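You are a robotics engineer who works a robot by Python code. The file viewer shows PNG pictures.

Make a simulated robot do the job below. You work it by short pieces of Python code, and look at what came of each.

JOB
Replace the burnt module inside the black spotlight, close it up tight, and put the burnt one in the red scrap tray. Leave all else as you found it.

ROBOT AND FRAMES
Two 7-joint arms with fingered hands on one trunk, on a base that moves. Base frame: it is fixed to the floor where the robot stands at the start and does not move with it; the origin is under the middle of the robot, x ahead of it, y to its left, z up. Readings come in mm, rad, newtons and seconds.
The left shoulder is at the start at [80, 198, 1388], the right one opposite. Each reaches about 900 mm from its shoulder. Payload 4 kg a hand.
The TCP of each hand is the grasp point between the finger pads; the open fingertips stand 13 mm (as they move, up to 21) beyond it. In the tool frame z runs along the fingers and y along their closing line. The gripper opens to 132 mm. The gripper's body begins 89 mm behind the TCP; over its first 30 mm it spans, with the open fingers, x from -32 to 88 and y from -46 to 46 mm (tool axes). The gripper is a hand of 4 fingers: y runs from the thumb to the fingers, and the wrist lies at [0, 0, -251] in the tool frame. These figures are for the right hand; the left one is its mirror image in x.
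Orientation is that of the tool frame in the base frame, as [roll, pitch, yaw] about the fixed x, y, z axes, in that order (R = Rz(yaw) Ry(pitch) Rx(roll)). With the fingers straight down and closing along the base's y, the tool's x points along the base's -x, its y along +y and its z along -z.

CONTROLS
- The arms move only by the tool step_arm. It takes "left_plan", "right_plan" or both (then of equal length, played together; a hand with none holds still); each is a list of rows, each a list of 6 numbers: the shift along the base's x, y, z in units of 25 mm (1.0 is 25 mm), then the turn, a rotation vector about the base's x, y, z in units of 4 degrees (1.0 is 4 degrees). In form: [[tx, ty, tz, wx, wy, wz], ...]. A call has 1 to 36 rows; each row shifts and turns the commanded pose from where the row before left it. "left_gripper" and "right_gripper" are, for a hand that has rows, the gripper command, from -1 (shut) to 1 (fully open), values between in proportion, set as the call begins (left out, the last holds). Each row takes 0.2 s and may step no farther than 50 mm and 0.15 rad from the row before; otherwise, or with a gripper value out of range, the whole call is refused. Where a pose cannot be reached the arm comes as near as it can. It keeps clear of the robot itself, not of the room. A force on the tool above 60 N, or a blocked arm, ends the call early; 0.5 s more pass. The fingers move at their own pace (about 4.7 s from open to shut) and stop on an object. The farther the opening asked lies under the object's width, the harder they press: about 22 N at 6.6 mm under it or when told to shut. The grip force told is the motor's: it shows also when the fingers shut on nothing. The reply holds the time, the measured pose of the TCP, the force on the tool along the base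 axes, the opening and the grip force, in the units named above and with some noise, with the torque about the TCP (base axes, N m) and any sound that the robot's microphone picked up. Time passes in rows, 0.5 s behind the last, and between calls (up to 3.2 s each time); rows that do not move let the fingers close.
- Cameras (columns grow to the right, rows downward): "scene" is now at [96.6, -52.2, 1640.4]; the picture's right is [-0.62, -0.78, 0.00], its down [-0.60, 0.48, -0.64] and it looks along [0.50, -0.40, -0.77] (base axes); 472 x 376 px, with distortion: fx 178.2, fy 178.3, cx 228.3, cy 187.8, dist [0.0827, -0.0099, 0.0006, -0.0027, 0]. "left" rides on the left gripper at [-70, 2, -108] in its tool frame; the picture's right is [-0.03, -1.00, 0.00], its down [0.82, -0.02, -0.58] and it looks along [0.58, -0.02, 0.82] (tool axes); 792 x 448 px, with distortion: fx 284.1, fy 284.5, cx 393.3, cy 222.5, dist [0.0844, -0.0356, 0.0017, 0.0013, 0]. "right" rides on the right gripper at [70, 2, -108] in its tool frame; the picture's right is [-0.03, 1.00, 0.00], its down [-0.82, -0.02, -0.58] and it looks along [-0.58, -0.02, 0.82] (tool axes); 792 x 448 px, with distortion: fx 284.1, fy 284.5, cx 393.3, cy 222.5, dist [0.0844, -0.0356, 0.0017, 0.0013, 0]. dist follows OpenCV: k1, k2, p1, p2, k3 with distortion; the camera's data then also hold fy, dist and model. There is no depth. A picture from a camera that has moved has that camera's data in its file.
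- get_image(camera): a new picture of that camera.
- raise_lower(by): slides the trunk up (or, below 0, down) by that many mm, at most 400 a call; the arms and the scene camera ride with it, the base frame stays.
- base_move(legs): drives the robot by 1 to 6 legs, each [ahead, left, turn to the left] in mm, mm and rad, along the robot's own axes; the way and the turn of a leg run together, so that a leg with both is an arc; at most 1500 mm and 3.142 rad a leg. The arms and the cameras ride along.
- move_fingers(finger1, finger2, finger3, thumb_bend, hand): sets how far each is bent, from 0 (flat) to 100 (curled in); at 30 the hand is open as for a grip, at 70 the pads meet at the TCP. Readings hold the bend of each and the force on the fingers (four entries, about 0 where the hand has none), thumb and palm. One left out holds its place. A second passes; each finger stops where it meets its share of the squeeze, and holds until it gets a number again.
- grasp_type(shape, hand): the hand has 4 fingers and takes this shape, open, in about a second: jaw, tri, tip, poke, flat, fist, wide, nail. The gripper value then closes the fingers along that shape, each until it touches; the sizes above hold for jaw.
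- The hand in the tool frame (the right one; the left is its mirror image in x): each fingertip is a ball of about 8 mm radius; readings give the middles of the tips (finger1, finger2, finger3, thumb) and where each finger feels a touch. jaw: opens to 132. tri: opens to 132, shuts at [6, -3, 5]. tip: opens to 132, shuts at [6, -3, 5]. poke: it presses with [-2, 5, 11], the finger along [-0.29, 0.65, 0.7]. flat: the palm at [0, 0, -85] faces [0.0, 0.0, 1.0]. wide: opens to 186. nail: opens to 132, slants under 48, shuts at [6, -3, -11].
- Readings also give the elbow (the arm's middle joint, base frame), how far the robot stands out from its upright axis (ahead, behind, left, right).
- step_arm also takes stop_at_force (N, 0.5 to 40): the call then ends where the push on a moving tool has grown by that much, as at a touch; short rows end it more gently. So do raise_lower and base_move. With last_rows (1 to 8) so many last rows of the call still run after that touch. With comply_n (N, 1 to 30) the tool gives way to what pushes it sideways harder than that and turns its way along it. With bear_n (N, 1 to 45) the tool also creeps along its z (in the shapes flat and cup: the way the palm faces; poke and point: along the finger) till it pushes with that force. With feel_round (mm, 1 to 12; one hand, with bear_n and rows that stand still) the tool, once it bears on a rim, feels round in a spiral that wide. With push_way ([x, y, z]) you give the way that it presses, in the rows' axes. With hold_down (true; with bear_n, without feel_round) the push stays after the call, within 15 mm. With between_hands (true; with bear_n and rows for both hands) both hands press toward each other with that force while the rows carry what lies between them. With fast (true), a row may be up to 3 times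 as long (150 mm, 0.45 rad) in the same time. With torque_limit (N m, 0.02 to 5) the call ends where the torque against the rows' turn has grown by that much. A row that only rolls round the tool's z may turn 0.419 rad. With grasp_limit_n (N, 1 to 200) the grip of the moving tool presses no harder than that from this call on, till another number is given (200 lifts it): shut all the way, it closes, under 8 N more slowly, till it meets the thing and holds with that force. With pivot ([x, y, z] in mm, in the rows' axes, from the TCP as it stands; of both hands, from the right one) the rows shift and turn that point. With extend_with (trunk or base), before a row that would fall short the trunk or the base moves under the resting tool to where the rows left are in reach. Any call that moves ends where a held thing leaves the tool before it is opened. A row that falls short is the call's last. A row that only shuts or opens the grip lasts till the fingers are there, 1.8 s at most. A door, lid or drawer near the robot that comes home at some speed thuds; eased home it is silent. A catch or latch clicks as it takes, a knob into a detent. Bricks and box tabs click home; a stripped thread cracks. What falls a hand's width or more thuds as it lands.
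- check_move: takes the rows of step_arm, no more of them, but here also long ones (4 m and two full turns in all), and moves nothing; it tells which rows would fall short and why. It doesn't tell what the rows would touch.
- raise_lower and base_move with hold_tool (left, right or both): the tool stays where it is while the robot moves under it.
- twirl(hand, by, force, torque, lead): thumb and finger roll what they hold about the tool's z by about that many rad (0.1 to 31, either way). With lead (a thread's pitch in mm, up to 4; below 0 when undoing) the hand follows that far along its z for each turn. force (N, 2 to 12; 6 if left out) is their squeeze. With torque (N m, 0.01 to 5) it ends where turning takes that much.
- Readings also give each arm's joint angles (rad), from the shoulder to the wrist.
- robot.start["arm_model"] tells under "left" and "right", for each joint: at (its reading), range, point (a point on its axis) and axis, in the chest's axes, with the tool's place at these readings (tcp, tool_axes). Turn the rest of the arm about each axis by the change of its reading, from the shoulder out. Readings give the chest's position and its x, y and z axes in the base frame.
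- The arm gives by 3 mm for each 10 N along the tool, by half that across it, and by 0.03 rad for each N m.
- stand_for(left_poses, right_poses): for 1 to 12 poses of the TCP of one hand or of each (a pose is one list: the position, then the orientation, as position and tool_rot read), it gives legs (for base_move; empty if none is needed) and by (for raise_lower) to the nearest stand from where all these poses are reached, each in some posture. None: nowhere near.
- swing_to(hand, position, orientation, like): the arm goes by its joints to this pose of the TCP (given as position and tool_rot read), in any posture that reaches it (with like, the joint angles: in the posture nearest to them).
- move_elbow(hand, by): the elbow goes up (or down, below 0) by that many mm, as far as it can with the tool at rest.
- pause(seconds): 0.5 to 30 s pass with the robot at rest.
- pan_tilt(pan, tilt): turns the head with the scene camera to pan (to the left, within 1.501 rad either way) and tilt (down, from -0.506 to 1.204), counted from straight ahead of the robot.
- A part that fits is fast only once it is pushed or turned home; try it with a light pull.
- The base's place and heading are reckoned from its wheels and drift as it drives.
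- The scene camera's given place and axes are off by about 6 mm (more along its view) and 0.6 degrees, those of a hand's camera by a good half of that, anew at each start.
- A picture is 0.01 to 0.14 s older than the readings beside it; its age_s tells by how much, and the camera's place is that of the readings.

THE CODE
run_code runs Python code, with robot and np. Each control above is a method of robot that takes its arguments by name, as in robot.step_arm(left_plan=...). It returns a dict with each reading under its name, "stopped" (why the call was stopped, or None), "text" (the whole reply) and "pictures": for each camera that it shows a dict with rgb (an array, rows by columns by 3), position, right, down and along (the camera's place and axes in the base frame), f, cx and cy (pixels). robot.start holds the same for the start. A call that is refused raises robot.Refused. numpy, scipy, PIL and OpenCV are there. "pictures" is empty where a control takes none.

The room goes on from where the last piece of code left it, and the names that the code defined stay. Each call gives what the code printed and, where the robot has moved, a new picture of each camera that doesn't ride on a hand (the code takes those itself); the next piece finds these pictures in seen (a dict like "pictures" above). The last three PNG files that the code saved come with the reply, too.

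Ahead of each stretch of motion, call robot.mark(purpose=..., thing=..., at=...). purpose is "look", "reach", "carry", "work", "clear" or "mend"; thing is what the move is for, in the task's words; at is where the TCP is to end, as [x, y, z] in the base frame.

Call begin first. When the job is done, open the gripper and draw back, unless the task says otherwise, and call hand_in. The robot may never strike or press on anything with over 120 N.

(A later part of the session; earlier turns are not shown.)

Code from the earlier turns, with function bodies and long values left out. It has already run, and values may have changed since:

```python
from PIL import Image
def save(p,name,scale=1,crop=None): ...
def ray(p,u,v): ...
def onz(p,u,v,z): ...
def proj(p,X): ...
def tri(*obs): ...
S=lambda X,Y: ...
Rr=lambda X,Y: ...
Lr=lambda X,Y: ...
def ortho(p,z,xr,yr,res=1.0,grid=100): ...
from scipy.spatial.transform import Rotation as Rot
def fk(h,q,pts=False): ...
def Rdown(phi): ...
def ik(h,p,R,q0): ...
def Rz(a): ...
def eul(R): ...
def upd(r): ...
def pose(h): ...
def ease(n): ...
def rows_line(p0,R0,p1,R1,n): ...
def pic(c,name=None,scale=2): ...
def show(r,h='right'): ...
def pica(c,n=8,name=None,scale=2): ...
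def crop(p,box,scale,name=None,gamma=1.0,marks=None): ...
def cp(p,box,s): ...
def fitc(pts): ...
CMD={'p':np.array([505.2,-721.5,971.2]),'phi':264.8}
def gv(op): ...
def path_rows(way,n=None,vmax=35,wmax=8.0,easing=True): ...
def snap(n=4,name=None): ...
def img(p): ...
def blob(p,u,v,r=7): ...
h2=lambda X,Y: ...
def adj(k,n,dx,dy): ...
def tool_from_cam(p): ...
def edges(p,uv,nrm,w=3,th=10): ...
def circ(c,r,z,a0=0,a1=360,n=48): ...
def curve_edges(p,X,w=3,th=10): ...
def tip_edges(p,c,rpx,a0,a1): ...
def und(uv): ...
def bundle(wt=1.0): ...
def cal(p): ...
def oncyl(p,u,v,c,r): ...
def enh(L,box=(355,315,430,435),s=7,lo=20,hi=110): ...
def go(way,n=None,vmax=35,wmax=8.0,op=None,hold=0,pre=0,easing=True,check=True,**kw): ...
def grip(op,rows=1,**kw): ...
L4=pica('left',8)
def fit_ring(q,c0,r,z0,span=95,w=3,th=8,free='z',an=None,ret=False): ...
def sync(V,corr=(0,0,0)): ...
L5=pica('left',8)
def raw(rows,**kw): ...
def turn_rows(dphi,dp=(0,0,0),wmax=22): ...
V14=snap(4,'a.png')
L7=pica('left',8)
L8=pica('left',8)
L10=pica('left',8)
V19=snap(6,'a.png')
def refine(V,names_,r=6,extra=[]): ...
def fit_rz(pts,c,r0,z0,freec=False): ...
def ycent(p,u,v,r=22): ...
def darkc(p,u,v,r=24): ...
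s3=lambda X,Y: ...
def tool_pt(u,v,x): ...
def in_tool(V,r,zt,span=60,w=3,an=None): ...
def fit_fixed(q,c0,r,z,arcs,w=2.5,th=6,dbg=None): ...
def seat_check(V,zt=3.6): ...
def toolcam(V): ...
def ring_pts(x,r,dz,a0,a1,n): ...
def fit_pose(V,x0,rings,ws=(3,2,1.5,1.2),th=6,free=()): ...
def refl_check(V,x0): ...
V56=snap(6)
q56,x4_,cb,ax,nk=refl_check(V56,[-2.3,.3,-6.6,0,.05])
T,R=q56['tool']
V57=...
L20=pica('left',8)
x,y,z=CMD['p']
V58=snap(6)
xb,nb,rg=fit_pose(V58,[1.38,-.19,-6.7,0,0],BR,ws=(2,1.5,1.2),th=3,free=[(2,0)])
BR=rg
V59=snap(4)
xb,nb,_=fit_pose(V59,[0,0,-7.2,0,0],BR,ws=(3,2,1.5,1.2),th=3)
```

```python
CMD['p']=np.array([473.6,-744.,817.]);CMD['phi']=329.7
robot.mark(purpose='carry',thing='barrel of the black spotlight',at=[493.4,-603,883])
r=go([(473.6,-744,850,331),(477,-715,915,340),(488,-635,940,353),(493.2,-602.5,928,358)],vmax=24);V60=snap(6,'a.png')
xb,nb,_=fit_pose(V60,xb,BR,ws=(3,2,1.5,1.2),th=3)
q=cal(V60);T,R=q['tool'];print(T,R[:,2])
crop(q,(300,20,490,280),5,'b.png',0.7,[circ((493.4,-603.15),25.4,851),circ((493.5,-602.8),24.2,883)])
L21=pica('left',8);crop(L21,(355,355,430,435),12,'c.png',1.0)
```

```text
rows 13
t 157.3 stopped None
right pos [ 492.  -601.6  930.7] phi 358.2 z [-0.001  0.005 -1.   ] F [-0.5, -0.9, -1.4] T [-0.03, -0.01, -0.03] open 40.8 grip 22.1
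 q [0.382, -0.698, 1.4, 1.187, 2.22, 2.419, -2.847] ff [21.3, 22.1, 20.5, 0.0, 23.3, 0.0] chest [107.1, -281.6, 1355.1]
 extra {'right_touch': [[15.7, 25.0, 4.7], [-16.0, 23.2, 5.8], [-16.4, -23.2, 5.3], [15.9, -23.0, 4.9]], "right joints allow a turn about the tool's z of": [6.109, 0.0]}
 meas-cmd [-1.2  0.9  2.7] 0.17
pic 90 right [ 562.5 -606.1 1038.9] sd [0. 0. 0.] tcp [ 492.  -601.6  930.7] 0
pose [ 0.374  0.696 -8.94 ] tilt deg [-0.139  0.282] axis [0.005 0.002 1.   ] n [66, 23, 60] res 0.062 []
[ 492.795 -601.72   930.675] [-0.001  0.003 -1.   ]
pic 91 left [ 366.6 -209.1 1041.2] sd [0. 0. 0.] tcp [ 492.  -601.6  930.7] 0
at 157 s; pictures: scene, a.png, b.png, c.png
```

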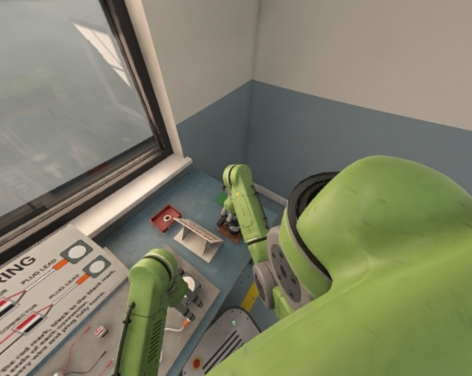

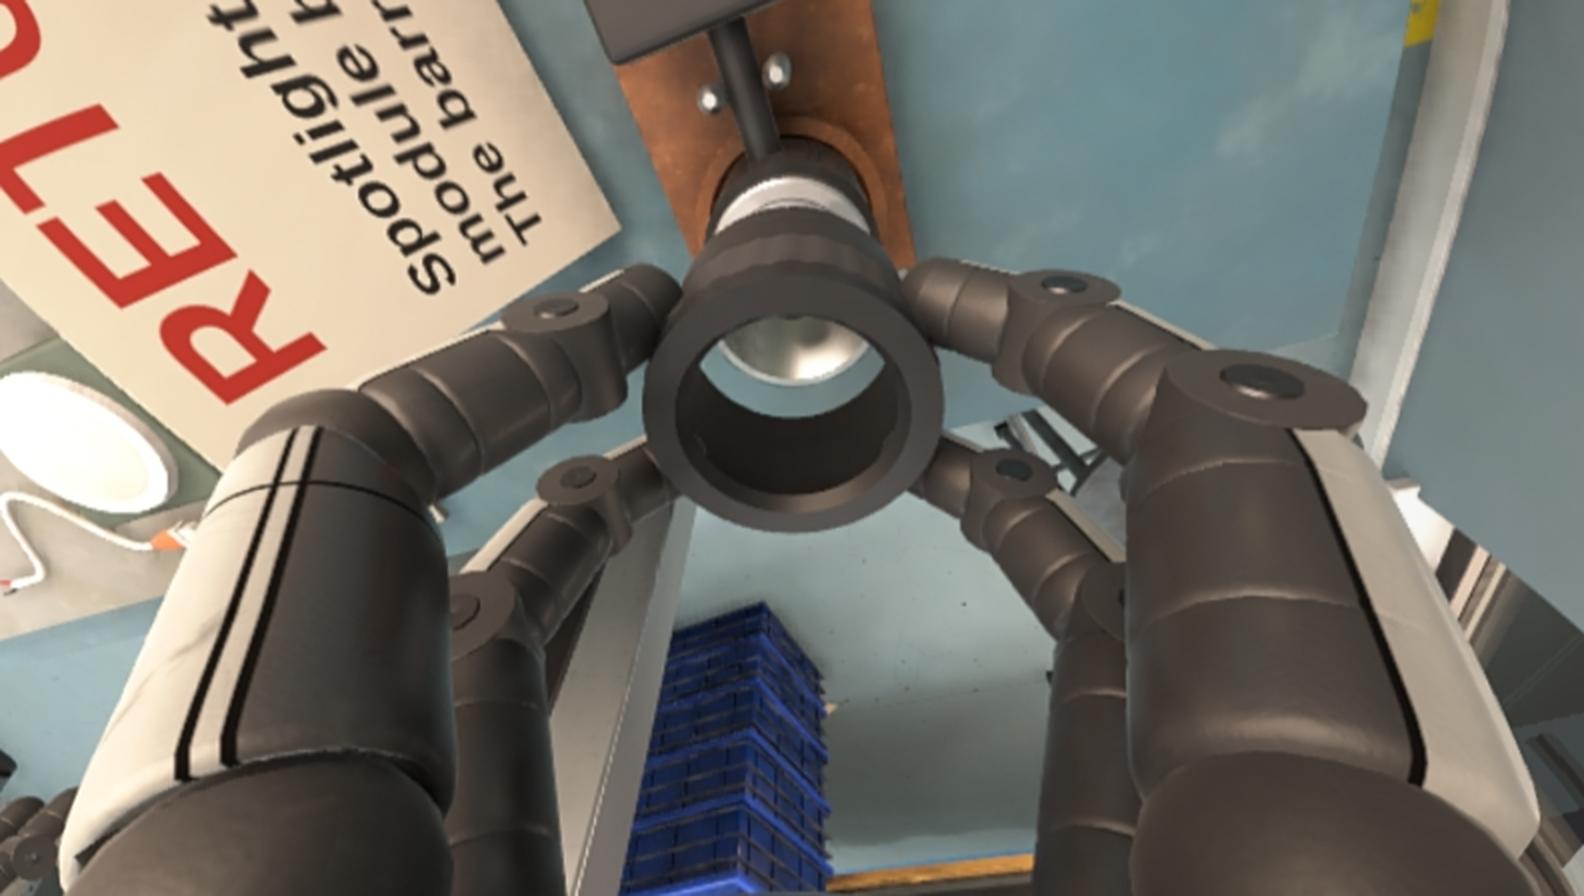

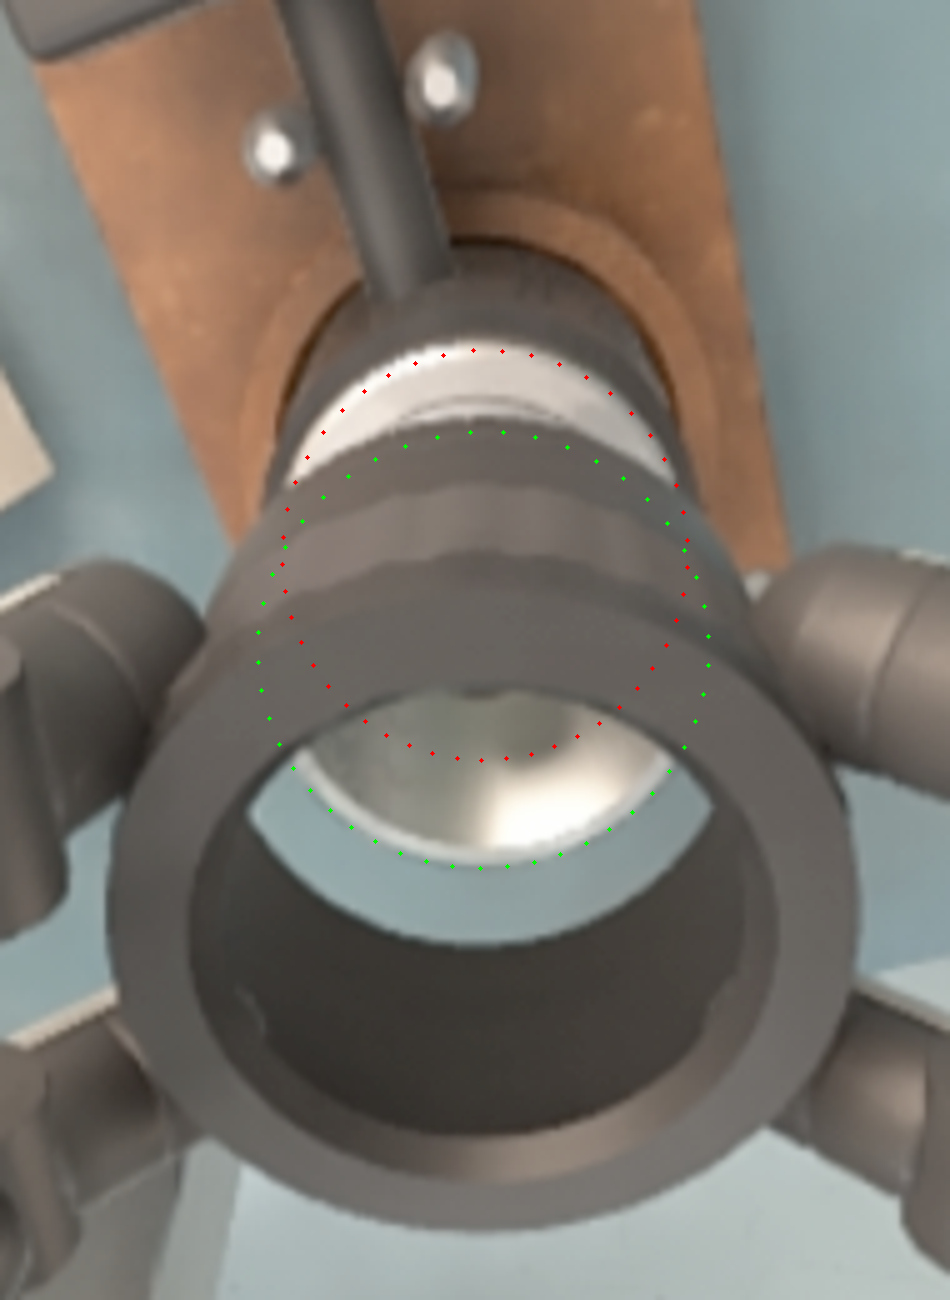

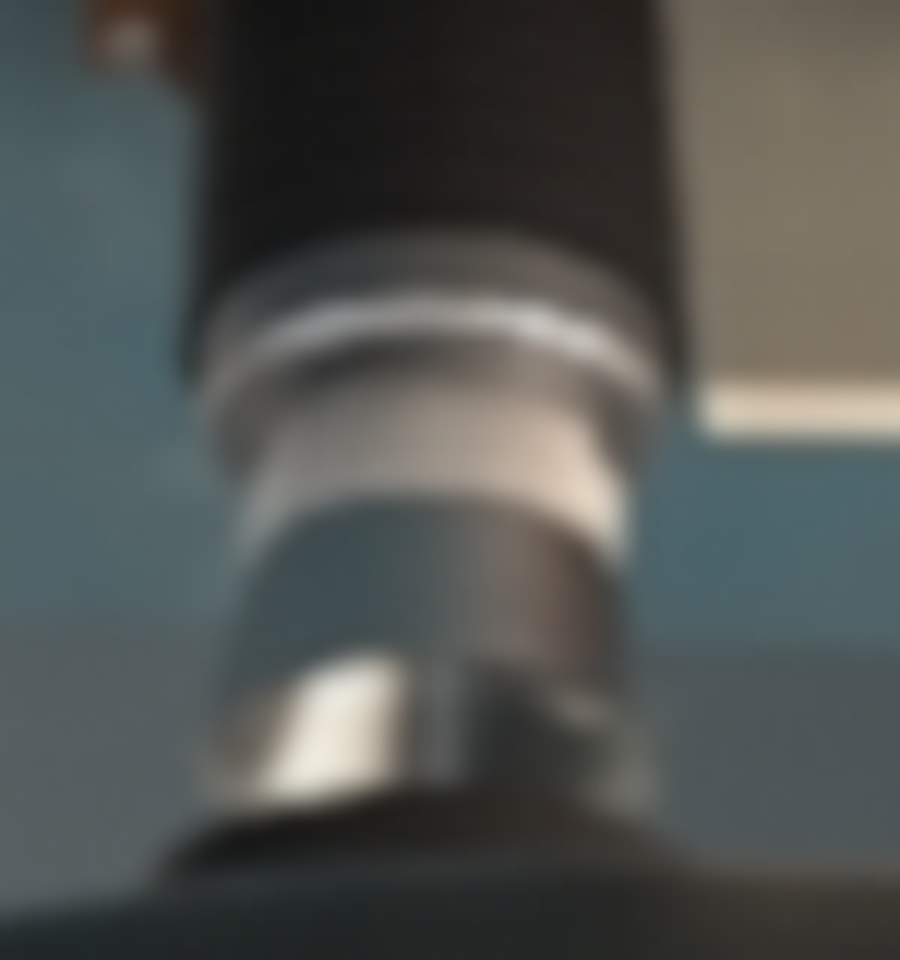

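```python
def barrel_check(V,xb,zoff=0,neckspan=50):
    q=cal(V);T,R=q['tool'];ph=np.degrees(np.arctan2(R[1,0],R[0,0]))
    x,n,_=fit_pose(V,xb,BR,ws=(2,1.5,1.2),th=3);b=T+R@(x[:3]+45*n)
    nk=fit_fixed(q,(493.8,-603),25.4,851+zoff,[(ph-neckspan,ph+neckspan)],w=2.5)
    rf=fit_fixed(q,(493.8,-602.8),24.2,883+zoff,[(ph+180-45,ph+180+45)],w=1.5,th=4)
    print('T',T,'z',R[:,2],'bottom',b,'\n neck',nk,'refl',rf,'\n to neck',nk[0]-b[:2],'to refl',rf[0]-b[:2]);return q,b,nk[0],rf[0]
q60,b,nk,rf=barrel_check(V60,xb)
print('bore',[fit_fixed(q60,b[:2],r_,b[2],[(178-50,178+50)],w=3) for r_ in (25.5,26,26.5)])
```

```text
pose [ 0.374  0.696 -8.94 ] tilt deg [-0.139  0.282] axis [0.005 0.002 1.   ] n [66, 23, 60] res 0.062 []
T [ 492.795 -601.72   930.675] z [-0.001  0.003 -1.   ] bottom [ 493.332 -602.436  894.613] 
 neck (array([ 494.206, -602.521]), 53, 0.06) refl (array([ 494.074, -603.076]), 48, 0.05) 
 to neck [ 0.873 -0.085] to refl [ 0.741 -0.64 ]
bore [(array([ 491.444, -602.332]), 53, 0.12), (array([ 491.999, -602.346]), 53, 0.09), (array([ 492.569, -602.348]), 53, 0.06)]
at 157 s; pictures: none, as the robot has not moved
```

```python
CMD['p']=q60['tool'][0].copy();CMD['phi']=358.2
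r=raw([[.7/25,-.3/25,-3/25,0,0,0]]+[[0,0,-3/25,0,0,0]]*4+[[0,0,-4/25,0,0,0]]*6,stop_at_force=2.5);V61=snap(6)
q61,b,nk,rf=barrel_check(V61,xb,neckspan=20)
crop(q61,(300,20,490,280),5,'b.png',0.7,[circ((494,-602.7),28.45,842.7,-60,60,21),circ((494,-602.8),24.2,883)])
L22=pica('left',8);crop(L22,(355,345,430,435),12,'c.png',0.8)
```

```text
t 160.0 stopped None
right pos [ 493.2 -602.4  890.6] phi 358.2 z [-0.001  0.005 -1.   ] F [-0.8, 0.2, 0.4] T [0.01, 0.01, -0.01] open 40.8 grip 21.6
 q [0.382, -0.641, 1.258, 1.197, 2.313, 2.288, -2.754] ff [21.3, 22.0, 20.5, 0.1, 23.2, 0.1] chest [107.3, -281.7, 1355.1]
 extra {'right_touch': [[16.0, 25.1, 5.1], [-15.9, 24.2, 5.0], [-16.3, -23.6, 5.0], [16.1, -23.1, 5.7]], "right joints allow a turn about the tool's z of": [6.109, -0.175]}
 cmd {'p': array([ 493.495, -602.02 ,  891.675]), 'phi': np.float64(358.2)}
pic 92 right [ 564.5 -605.3 1000.5] sd [0. 0. 0.] tcp [ 493.2 -602.4  890.6] 0
pose [ 0.433  0.689 -9.004] tilt deg [-0.129  0.284] axis [0.005 0.002 1.   ] n [69, 19, 61] res 0.078 []
Traceback (most recent call last):
  File "code72", line 4, in <module>
    q61,b,nk,rf=barrel_check(V61,xb,neckspan=20)
                ~~~~~~~~~~~~^^^^^^^^^^^^^^^^^^^^
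  File "code71", line 5, in barrel_check
    nk=fit_fixed(q,(493.8,-603),25.4,851+zoff,[(ph-neckspan,ph+neckspan)],w=2.5)
  File "code57", line 5, in fit_fixed
    E=np.vstack([x for x in [curve_edges(q,circ(c,r,z,a0,a1,int(abs(a1-a0)/2)+3),ww,th) for a0,a1 in arcs] if len(x)])
ValueError: need at least one array to concatenate
at 160 s; pictures: scene
```

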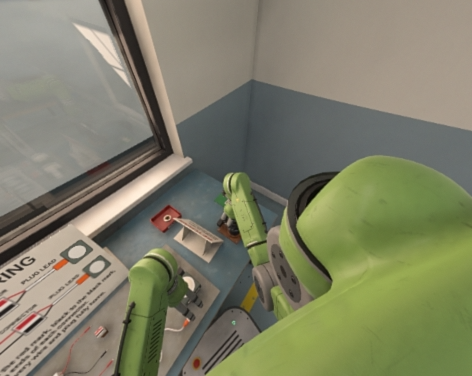

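```python
q61=cal(V61);T,R=q61['tool'];x,n,_=fit_pose(V61,xb,BR,ws=(2,1.5,1.2),th=3);b=T+R@(x[:3]+45*n);print(T,b)
for z in (882.5,883.5): print(fit_fixed(q61,(494,-602.8),22.0,z,[(178-60,178+60)],w=2.5,th=4),fit_fixed(q60,(494,-602.8),22.0,z,[(178-45,178+45)],w=1.5,th=4))
for V,q,ps in ((V60,q60,[(709,100),(777,72)]),(V61,q61,None)):
    print([onz(q,*blob(V,*proj(q,X)[0],r=6),833) for X in ([537.35,-580,833],[542.6,-600.1,833])])
crop(q61,(300,20,490,280),5,'b.png',0.7,[circ((494,-602.7),28.45,842.7,-60,60,21),circ((494,-602.8),22,883)])
L22=pica('left',8);crop(L22,(355,345,430,435),12,'c.png',0.8)
```

```text
pose [ 0.433  0.689 -9.004] tilt deg [-0.129  0.284] axis [0.005 0.002 1.   ] n [69, 19, 61] res 0.078 []
[ 494.676 -600.758  892.359] [ 495.238 -601.371  856.358]
(array([ 493.137, -601.442]), 63, 0.07) (array([ 493.572, -603.181]), 47, 0.07)
(array([ 493.925, -601.497]), 63, 0.05) (array([ 494.141, -603.191]), 47, 0.07)
[array([ 537.588, -580.754,  833.   ]), array([ 542.864, -600.794,  833.   ])]
[array([ 537.457, -579.051,  833.   ]), array([ 542.654, -599.169,  833.   ])]
pic 93 left [ 366.7 -209.2 1041.2] sd [0. 0. 0.] tcp [ 493.2 -602.4  890.6] 0
at 160 s; pictures: b.png, c.png
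```

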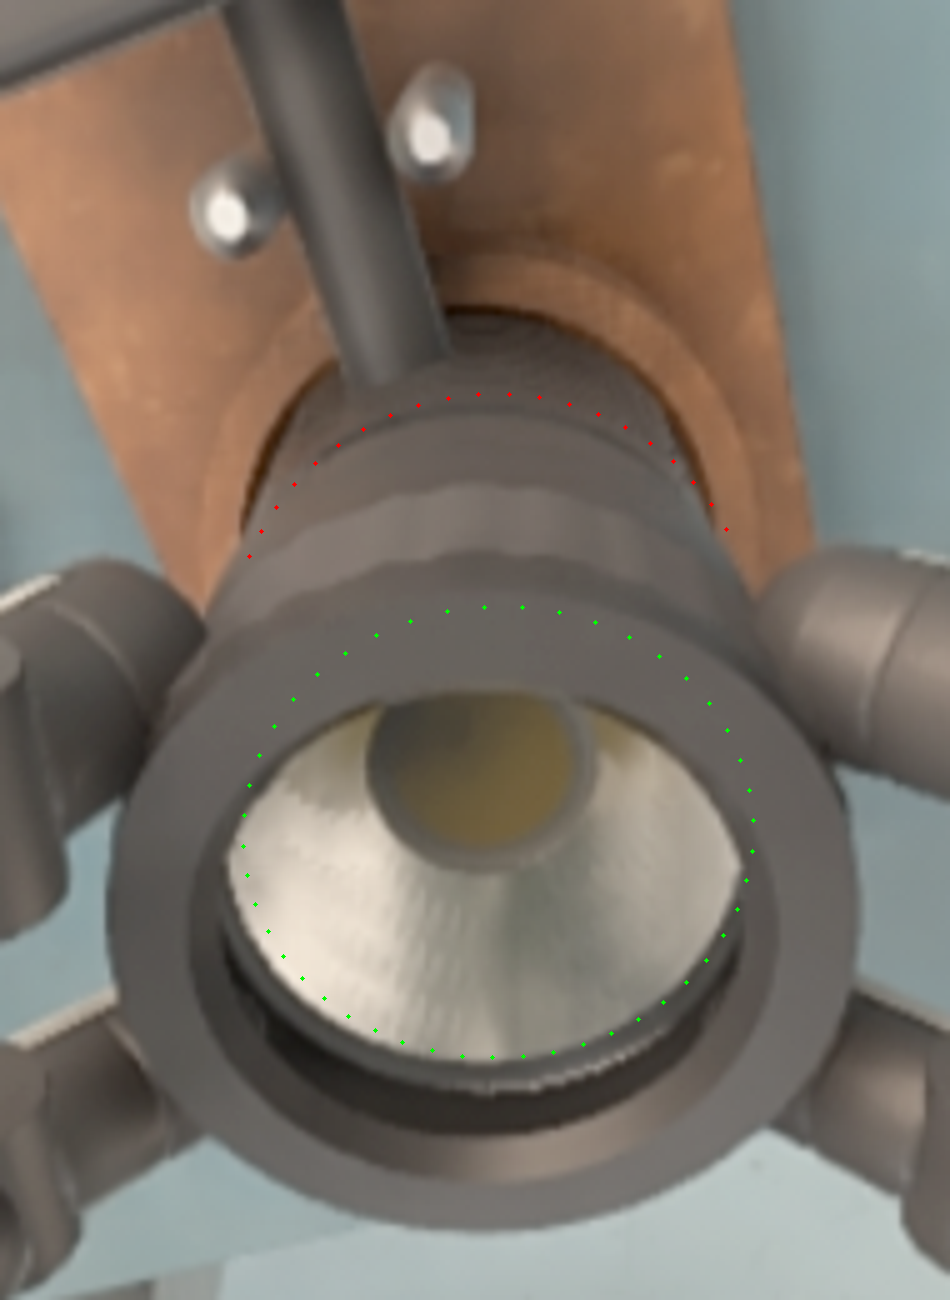

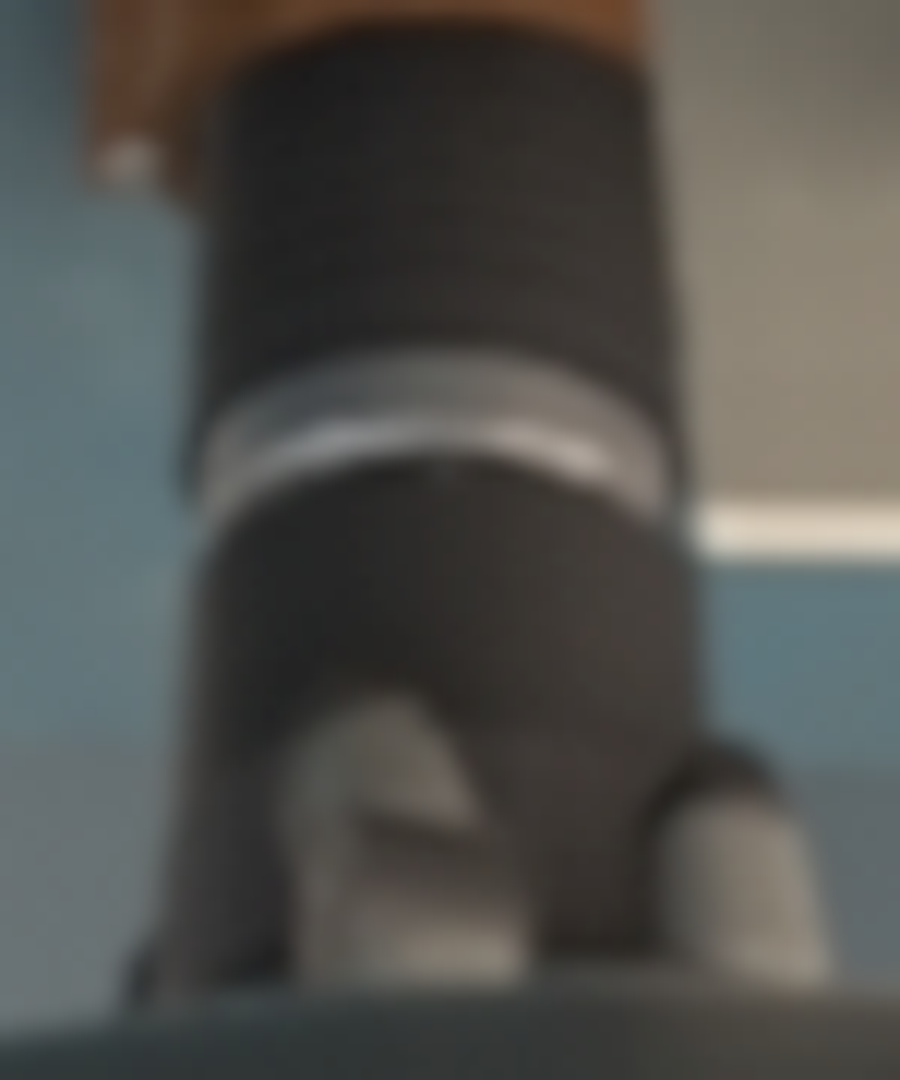

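```python
r=raw([[-.9/25,.4/25,-1.5/25,0,0,0]]+[[0,0,-1/25,0,0,0]]*12,stop_at_force=3);V62=snap(6)
def bar_state(V):
    q=cal(V);T,R=q['tool'];x,n,_=fit_pose(V,xb,BR,ws=(3,2,1.5,1.2),th=3);print('T',T,'top',T+R@x[:3],'bottom',T+R@(x[:3]+45*n),'axis',R@n);return q
q62=bar_state(V62);print([onz(q62,*blob(V62,*proj(q62,X)[0],r=6),833) for X in ([537.35,-580,833],[542.6,-600.1,833])])
Image.fromarray(np.hstack([crop(V,(300,20,490,280),4,None,0.7) for V in (V62,V14)])).save('b.png')
L23=pica('left',8)
Image.fromarray(np.hstack([enh(L,lo=15,hi=90) for L in (L7,L8,L23)])).save('c.png')
```

```text
t 162.0 stopped stopped in row 8 (right hand): the force on the tool changed by as much as was asked; the commanded pose now lies on the row's line, as far along as the tool got
right pos [ 492.3 -601.5  883.4] phi 358.2 z [ 0.001  0.005 -1.   ] F [-0.2, -0.4, 1.1] T [0.01, -0.04, 0.02] open 40.8 grip 21.9
 q [0.382, -0.639, 1.234, 1.206, 2.33, 2.26, -2.737] ff [21.5, 22.2, 20.4, 0.0, 23.3, 0.0] chest [107.2, -281.6, 1355.1]
 extra {'right_touch': [[15.3, 25.7, 5.2], [-16.0, 24.0, 5.0], [-15.7, -23.2, 5.2], [16.3, -22.6, 5.3]], "right joints allow a turn about the tool's z of": [6.109, -0.175], 'stopped in row 8 (right hand)': "the force on the tool changed by as much as was asked; the commanded pose now lies on the row's line, as far along as the tool got"}
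 cmd {'p': array([ 493.495, -602.02 ,  891.675]), 'phi': np.float64(358.2)}
pic 94 right [ 562.6 -605.8  992.6] sd [0. 0. 0.] tcp [ 492.3 -601.5  883.4] 0
pose [ 0.375  0.669 -9.049] tilt deg [-0.28   0.432] axis [0.008 0.005 1.   ] n [68, 23, 60] res 0.074 []
T [ 492.884 -601.352  884.385] top [ 493.248 -602.075  893.431] bottom [ 493.539 -602.089  848.432] axis [ 0.006 -0.    -1.   ]
[array([ 537.312, -580.038,  833.   ]), array([ 542.542, -600.044,  833.   ])]
pic 95 left [ 366.6 -209.1 1041.2] sd [0. 0. 0.] tcp [ 492.3 -601.5  883.4] 0
at 162 s; pictures: scene, b.png, c.png
```

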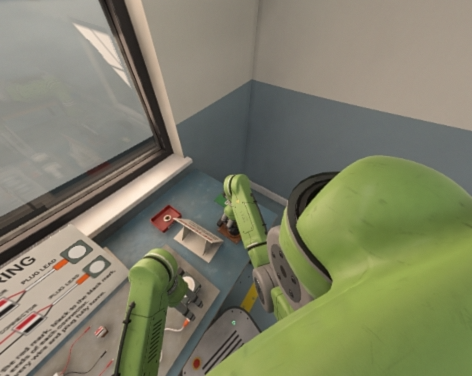

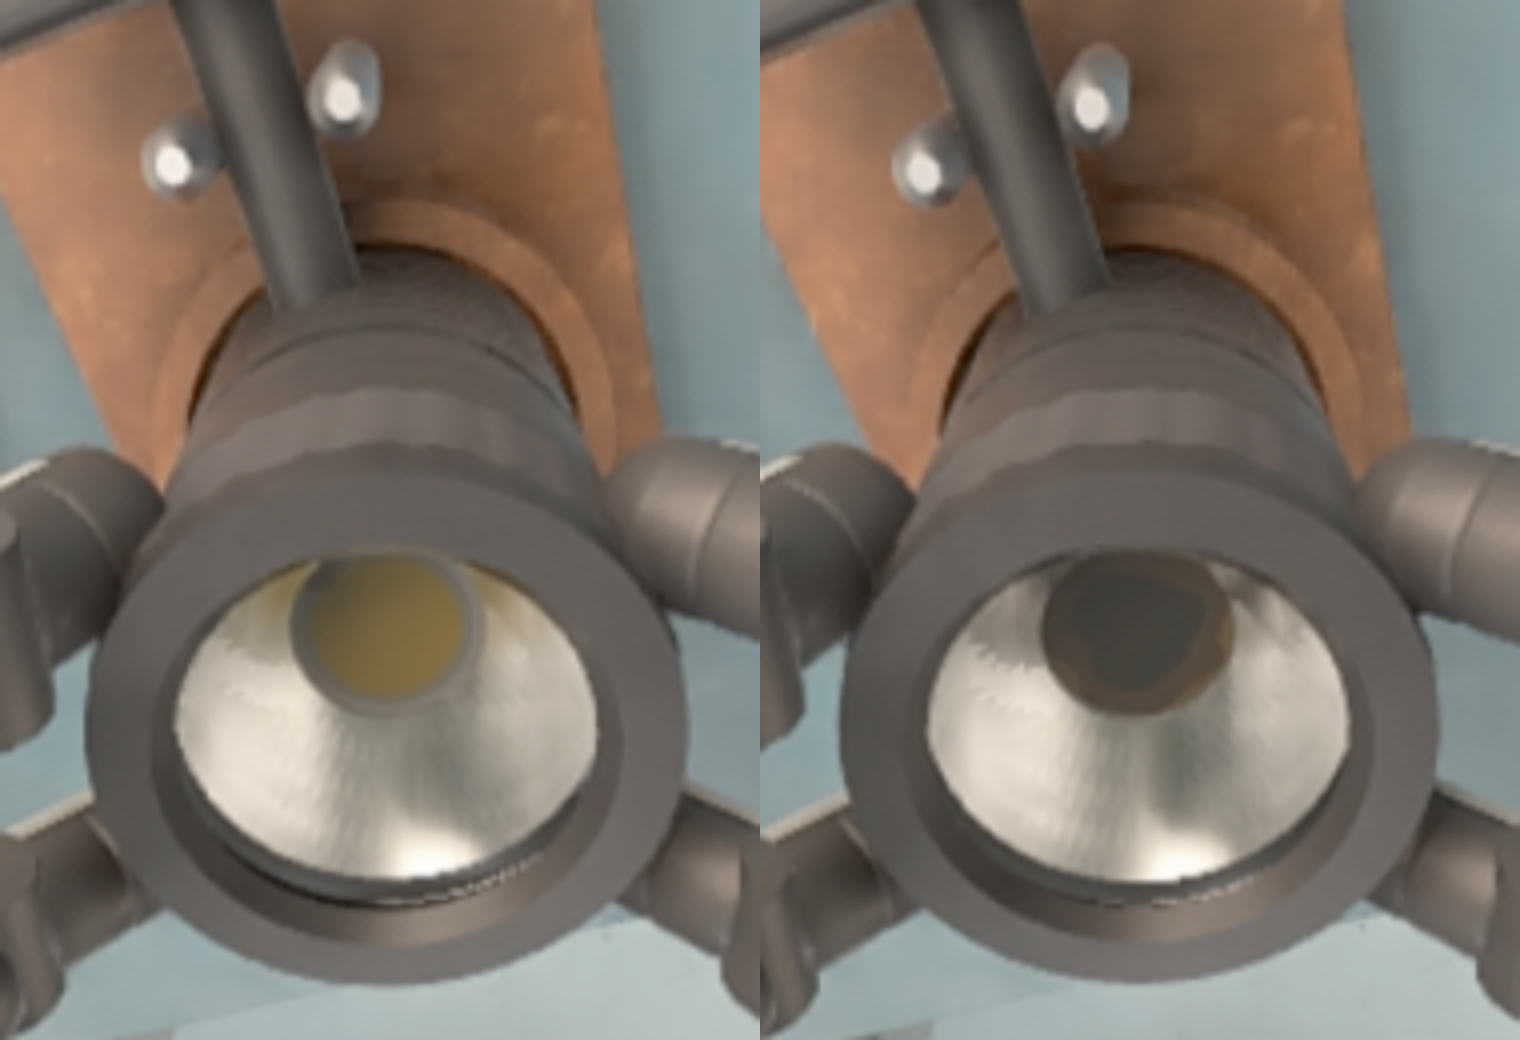

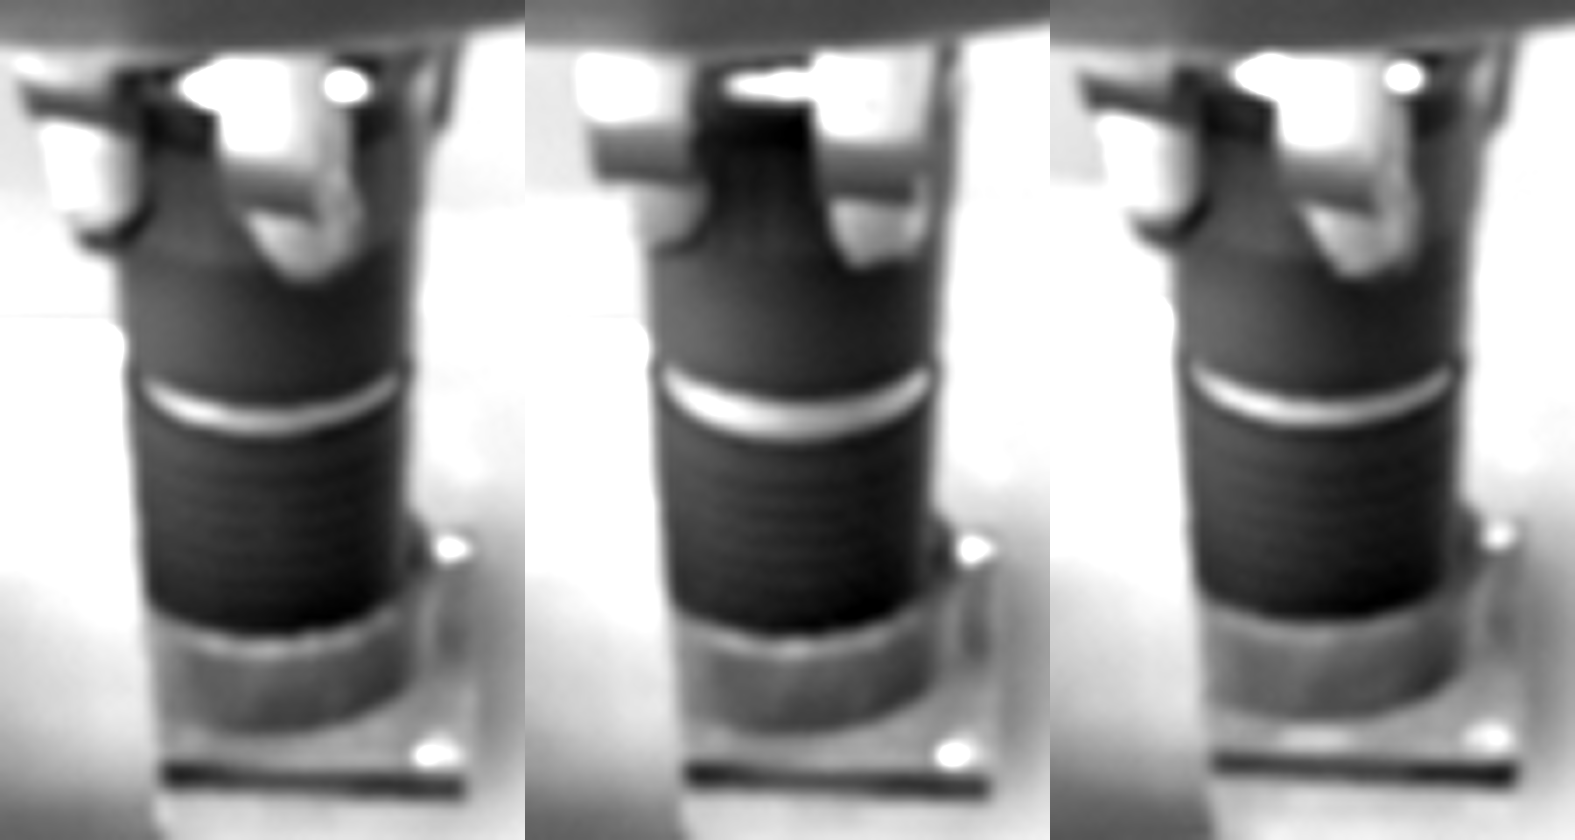

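```python
CMD['p']=q62['tool'][0].copy()
robot.mark(purpose='work',thing='barrel of the black spotlight',at=[493.3,-602.3,881])
r=raw(turn_rows(-168,(.3,-.6,0),wmax=16),bear_n=4,torque_limit=0.25);V63=snap(4);q63=bar_state(V63)
if not r['stopped']:
    r=raw(turn_rows(-168,(0,0,0),wmax=22),bear_n=4,torque_limit=0.25);V64=snap(4,'a.png');q64=bar_state(V64)
L24=pica('left',8)
Image.fromarray(np.hstack([enh(L,lo=15,hi=90) for L in (L5,L23,L24)])).save('c.png')
```

```text
t 165.4 stopped None
right pos [ 493.7 -602.3  881.3] phi 190.3 z [-0.    -0.004 -1.   ] F [1.0, -2.1, 4.4] T [-0.03, 0.03, 0.01] open 40.9 grip 21.9
 q [0.38, -0.379, 0.752, 1.573, 2.122, 2.539, -0.005] ff [21.9, 21.5, 22.0, 0.1, 24.2, 0.1] chest [107.6, -281.6, 1355.1]
 extra {'right_touch': [[16.7, 24.6, 4.8], [-15.7, 23.6, 6.1], [-15.9, -23.3, 5.3], [16.1, -23.0, 5.0]], "right joints allow a turn about the tool's z of": [3.142, -3.142]}
 cmd {'p': array([ 493.184, -601.952,  884.385]), 'phi': np.float64(190.2)}
pic 96 right [ 423.8 -612.7  992.1] sd [0. 0. 0.] tcp [ 493.7 -602.3  881.3] 0
pose [ 0.339  0.568 -9.206] tilt deg [-0.212  0.354] axis [0.006 0.004 1.   ] n [62, 22, 62] res 0.056 []
T [ 492.686 -602.324  883.759] top [ 492.251 -601.799  892.964] bottom [ 491.941 -601.819  847.965] axis [-0.007 -0.    -1.   ]
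t 168.1 stopped None
right pos [ 492.1 -601.9  882.1] phi 22.3 z [-0.     0.006 -1.   ] F [0.3, -0.6, 2.4] T [-0.05, -0.05, 0.06] open 40.8 grip 22.8
 q [0.384, -0.072, 0.183, 1.941, 1.873, 2.838, 2.669] ff [22.6, 22.2, 21.2, 0.1, 23.5, 0.0] chest [107.1, -281.7, 1355.1]
 extra {'right_touch': [[15.8, 24.2, 4.6], [-16.4, 24.5, 5.0], [-16.2, -22.8, 5.8], [16.0, -23.4, 5.0]], "right joints allow a turn about the tool's z of": [0.349, -6.109]}
 cmd {'p': array([ 493.184, -601.952,  884.385]), 'phi': np.float64(22.19999999999999)}
pic 97 right [ 558.8 -577.9  990.8] sd [0. 0. 0.] tcp [ 492.1 -601.9  882.1] 0
pose [ 0.25   0.644 -9.091] tilt deg [-0.311  0.546] axis [0.01  0.005 1.   ] n [56, 22, 61] res 0.067 []
T [ 493.342 -601.884  882.492] top [ 493.835 -602.438  891.579] bottom [ 494.234 -602.244  846.581] axis [ 0.009  0.004 -1.   ]
pic 98 left [ 366.5 -209.2 1041.3] sd [0. 0. 0.] tcp [ 492.1 -601.9  882.1] 0
at 168 s; pictures: scene, a.png, c.png
```

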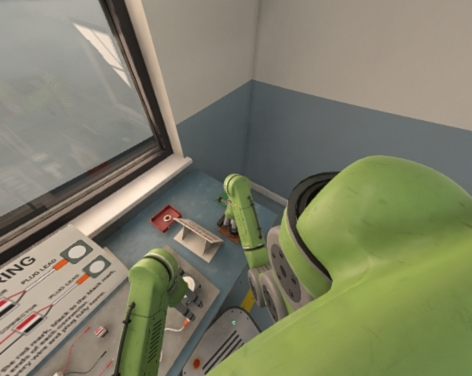

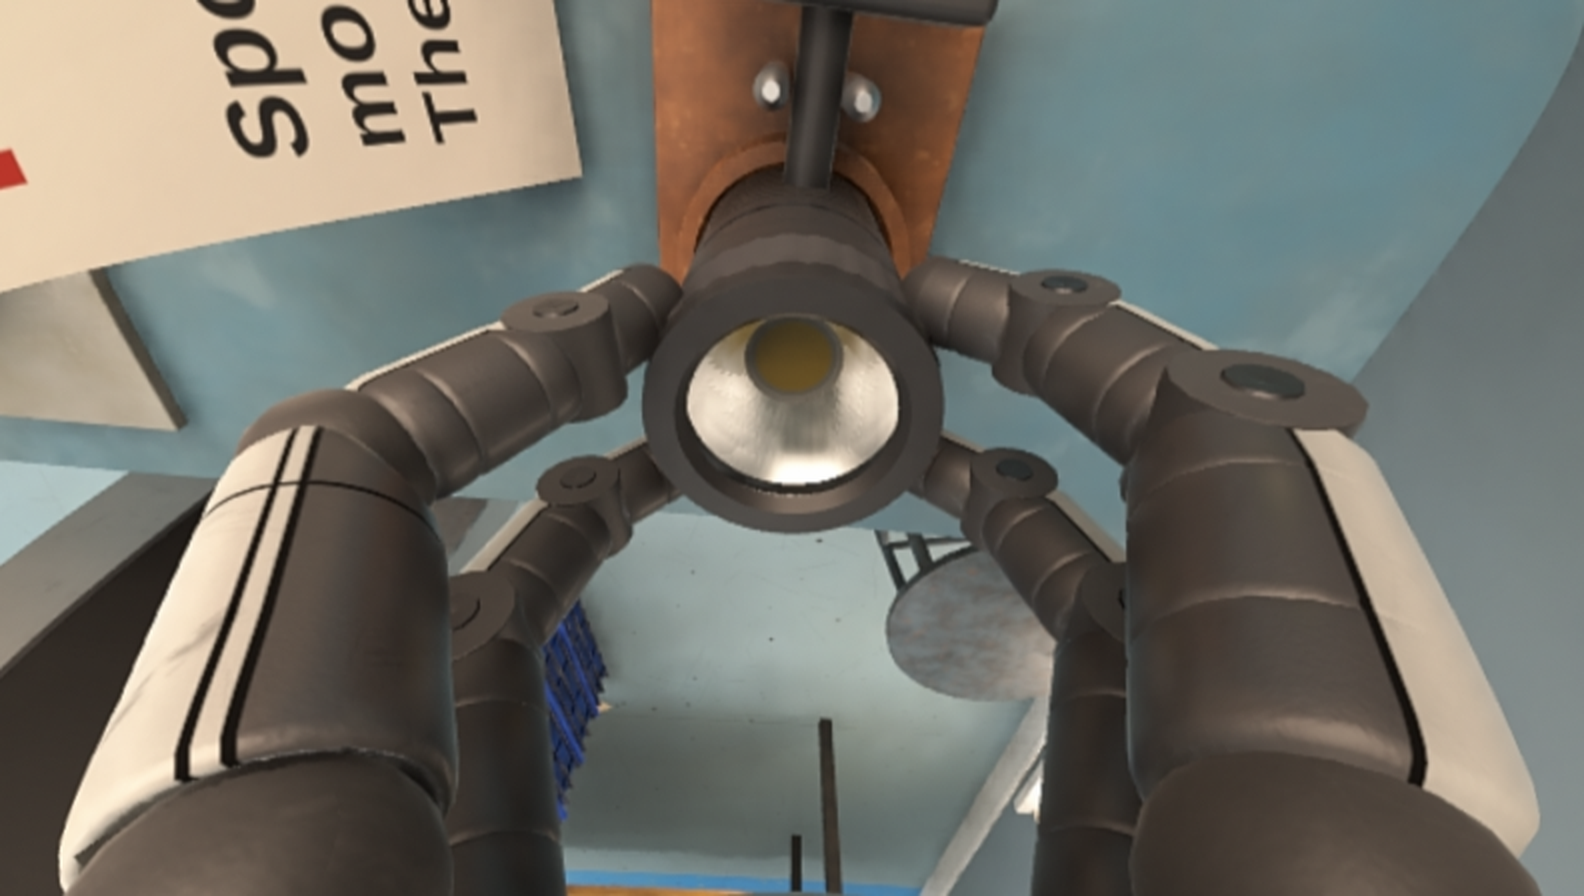

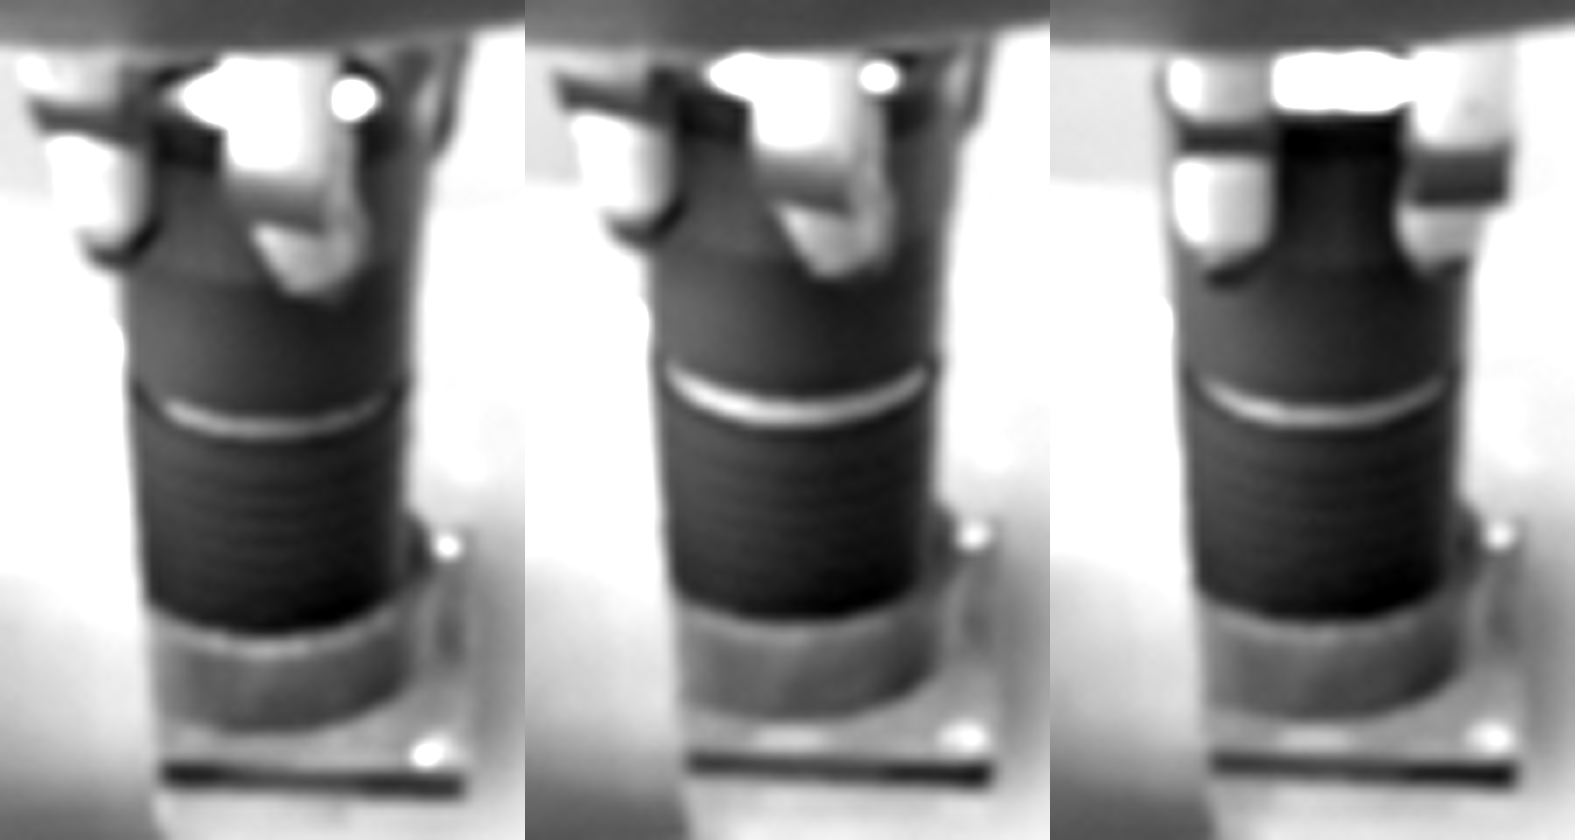

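```python
def rewind(dphi,dz):
    r=raw([[0]*6]+turn_rows(dphi,(0,0,dz)),right_gripper=gv(62));V=snap(4);it=in_tool(V,28.45,-7.6,span=95,w=6);print(it)
    assert it[2][0]>45 and it[2][1]<.12 and np.linalg.norm(it[1][:2])<3.5
    d=it[1][:2]*.8;dzz=float(np.clip(it[1][2]-7.5,-1.5,1.5))*.7
    r=raw([[d[0]/25,d[1]/25,dzz/25,0,0,0]]+[[0]*6]*3,right_gripper=-1);return V
V65=rewind(336,-0.5)
r=raw(turn_rows(-336,(0,0,0),wmax=22),bear_n=3,torque_limit=0.25);V66=snap(4,'a.png');q66=bar_state(V66)
L25=pica('left',8)
Image.fromarray(np.hstack([enh(L,lo=15,hi=90) for L in (L4,L24,L25)])).save('c.png')
```

```text
t 173.8 stopped None
right pos [ 491.5 -601.   881.1] phi 358.2 z [-0.002  0.006 -1.   ] F [0.3, -0.1, 0.2] T [0.03, -0.02, -0.03] open 63.1 grip 0.1
 q [0.384, -0.611, 1.18, 1.239, 2.32, 2.279, -2.751] ff [0.0, 0.0, 0.1, 0.1, 0.1, 0.0] chest [107.2, -281.6, 1355.1]
 extra {"right joints allow a turn about the tool's z of": [6.109, -0.349]}
 cmd {'p': array([ 493.184, -601.952,  883.885]), 'phi': np.float64(358.19999999999993)}
pic 99 right [ 563.  -606.9  989. ] sd [0. 0. 0.] tcp [ 491.5 -601.   881.1] 0
(array([  0.511,   0.002, -10.487]), array([ 0.525, -0.072, 10.486]), (57, 0.04))
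t 175.1 stopped None
right pos [ 491.4 -600.6  881.5] phi 357.9 z [-0.002  0.006 -1.   ] F [-0.1, 0.1, -0.6] T [-0.01, 0.01, 0.03] open 42.2 grip 22.2
 q [0.384, -0.611, 1.182, 1.241, 2.318, 2.281, -2.747] ff [17.8, 16.9, 16.7, 0.1, 17.0, 0.0] chest [107.3, -281.7, 1355.1]
 extra {'left_mean force': [0.29, 0.09, -0.13], 'right_mean force': [-0.16, 0.01, 0.08], 'right_touch': [[15.8, 24.9, 4.9], [-16.7, 23.6, 5.1], [-15.6, -23.2, 4.9], [16.1, -23.5, 4.8]], "right joints allow a turn about the tool's z of": [6.109, -0.349]}
 cmd {'p': array([ 493.604, -602.01 ,  884.935]), 'phi': np.float64(358.19999999999993)}
t 179.8 stopped None
right pos [ 491.7 -601.8  878.5] phi 21.7 z [-0.002  0.004 -1.   ] F [-0.6, -1.2, 3.1] T [-0.02, -0.01, 0.04] open 42.6 grip 22.0
 q [0.384, -0.058, 0.15, 1.953, 1.904, 2.805, 2.707] ff [22.2, 21.7, 20.3, 0.1, 21.0, 0.1] chest [106.9, -281.5, 1355.1]
 extra {'right_touch': [[15.9, 25.6, 5.5], [-16.1, 23.1, 4.0], [-14.0, -24.0, 4.8], [17.0, -23.9, 4.2]], "right joints allow a turn about the tool's z of": [0.349, -6.109]}
 cmd {'p': array([ 493.604, -602.01 ,  884.935]), 'phi': np.float64(22.19999999999999)}
pic 100 right [ 558.5 -577.9  987.9] sd [0. 0. 0.] tcp [ 491.7 -601.8  878.5] 0
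pose [  0.641   0.388 -10.897] tilt deg [-0.243  0.315] axis [0.005 0.004 1.   ] n [59, 15, 59] res 0.06 []
T [ 492.813 -601.599  879.668] top [ 493.58  -601.765  890.563] bottom [ 493.768 -601.671  845.563] axis [ 0.004  0.002 -1.   ]
pic 101 left [ 366.4 -209.  1041.3] sd [0. 0. 0.] tcp [ 491.7 -601.8  878.5] 0
at 180 s; pictures: scene, a.png, c.png
```

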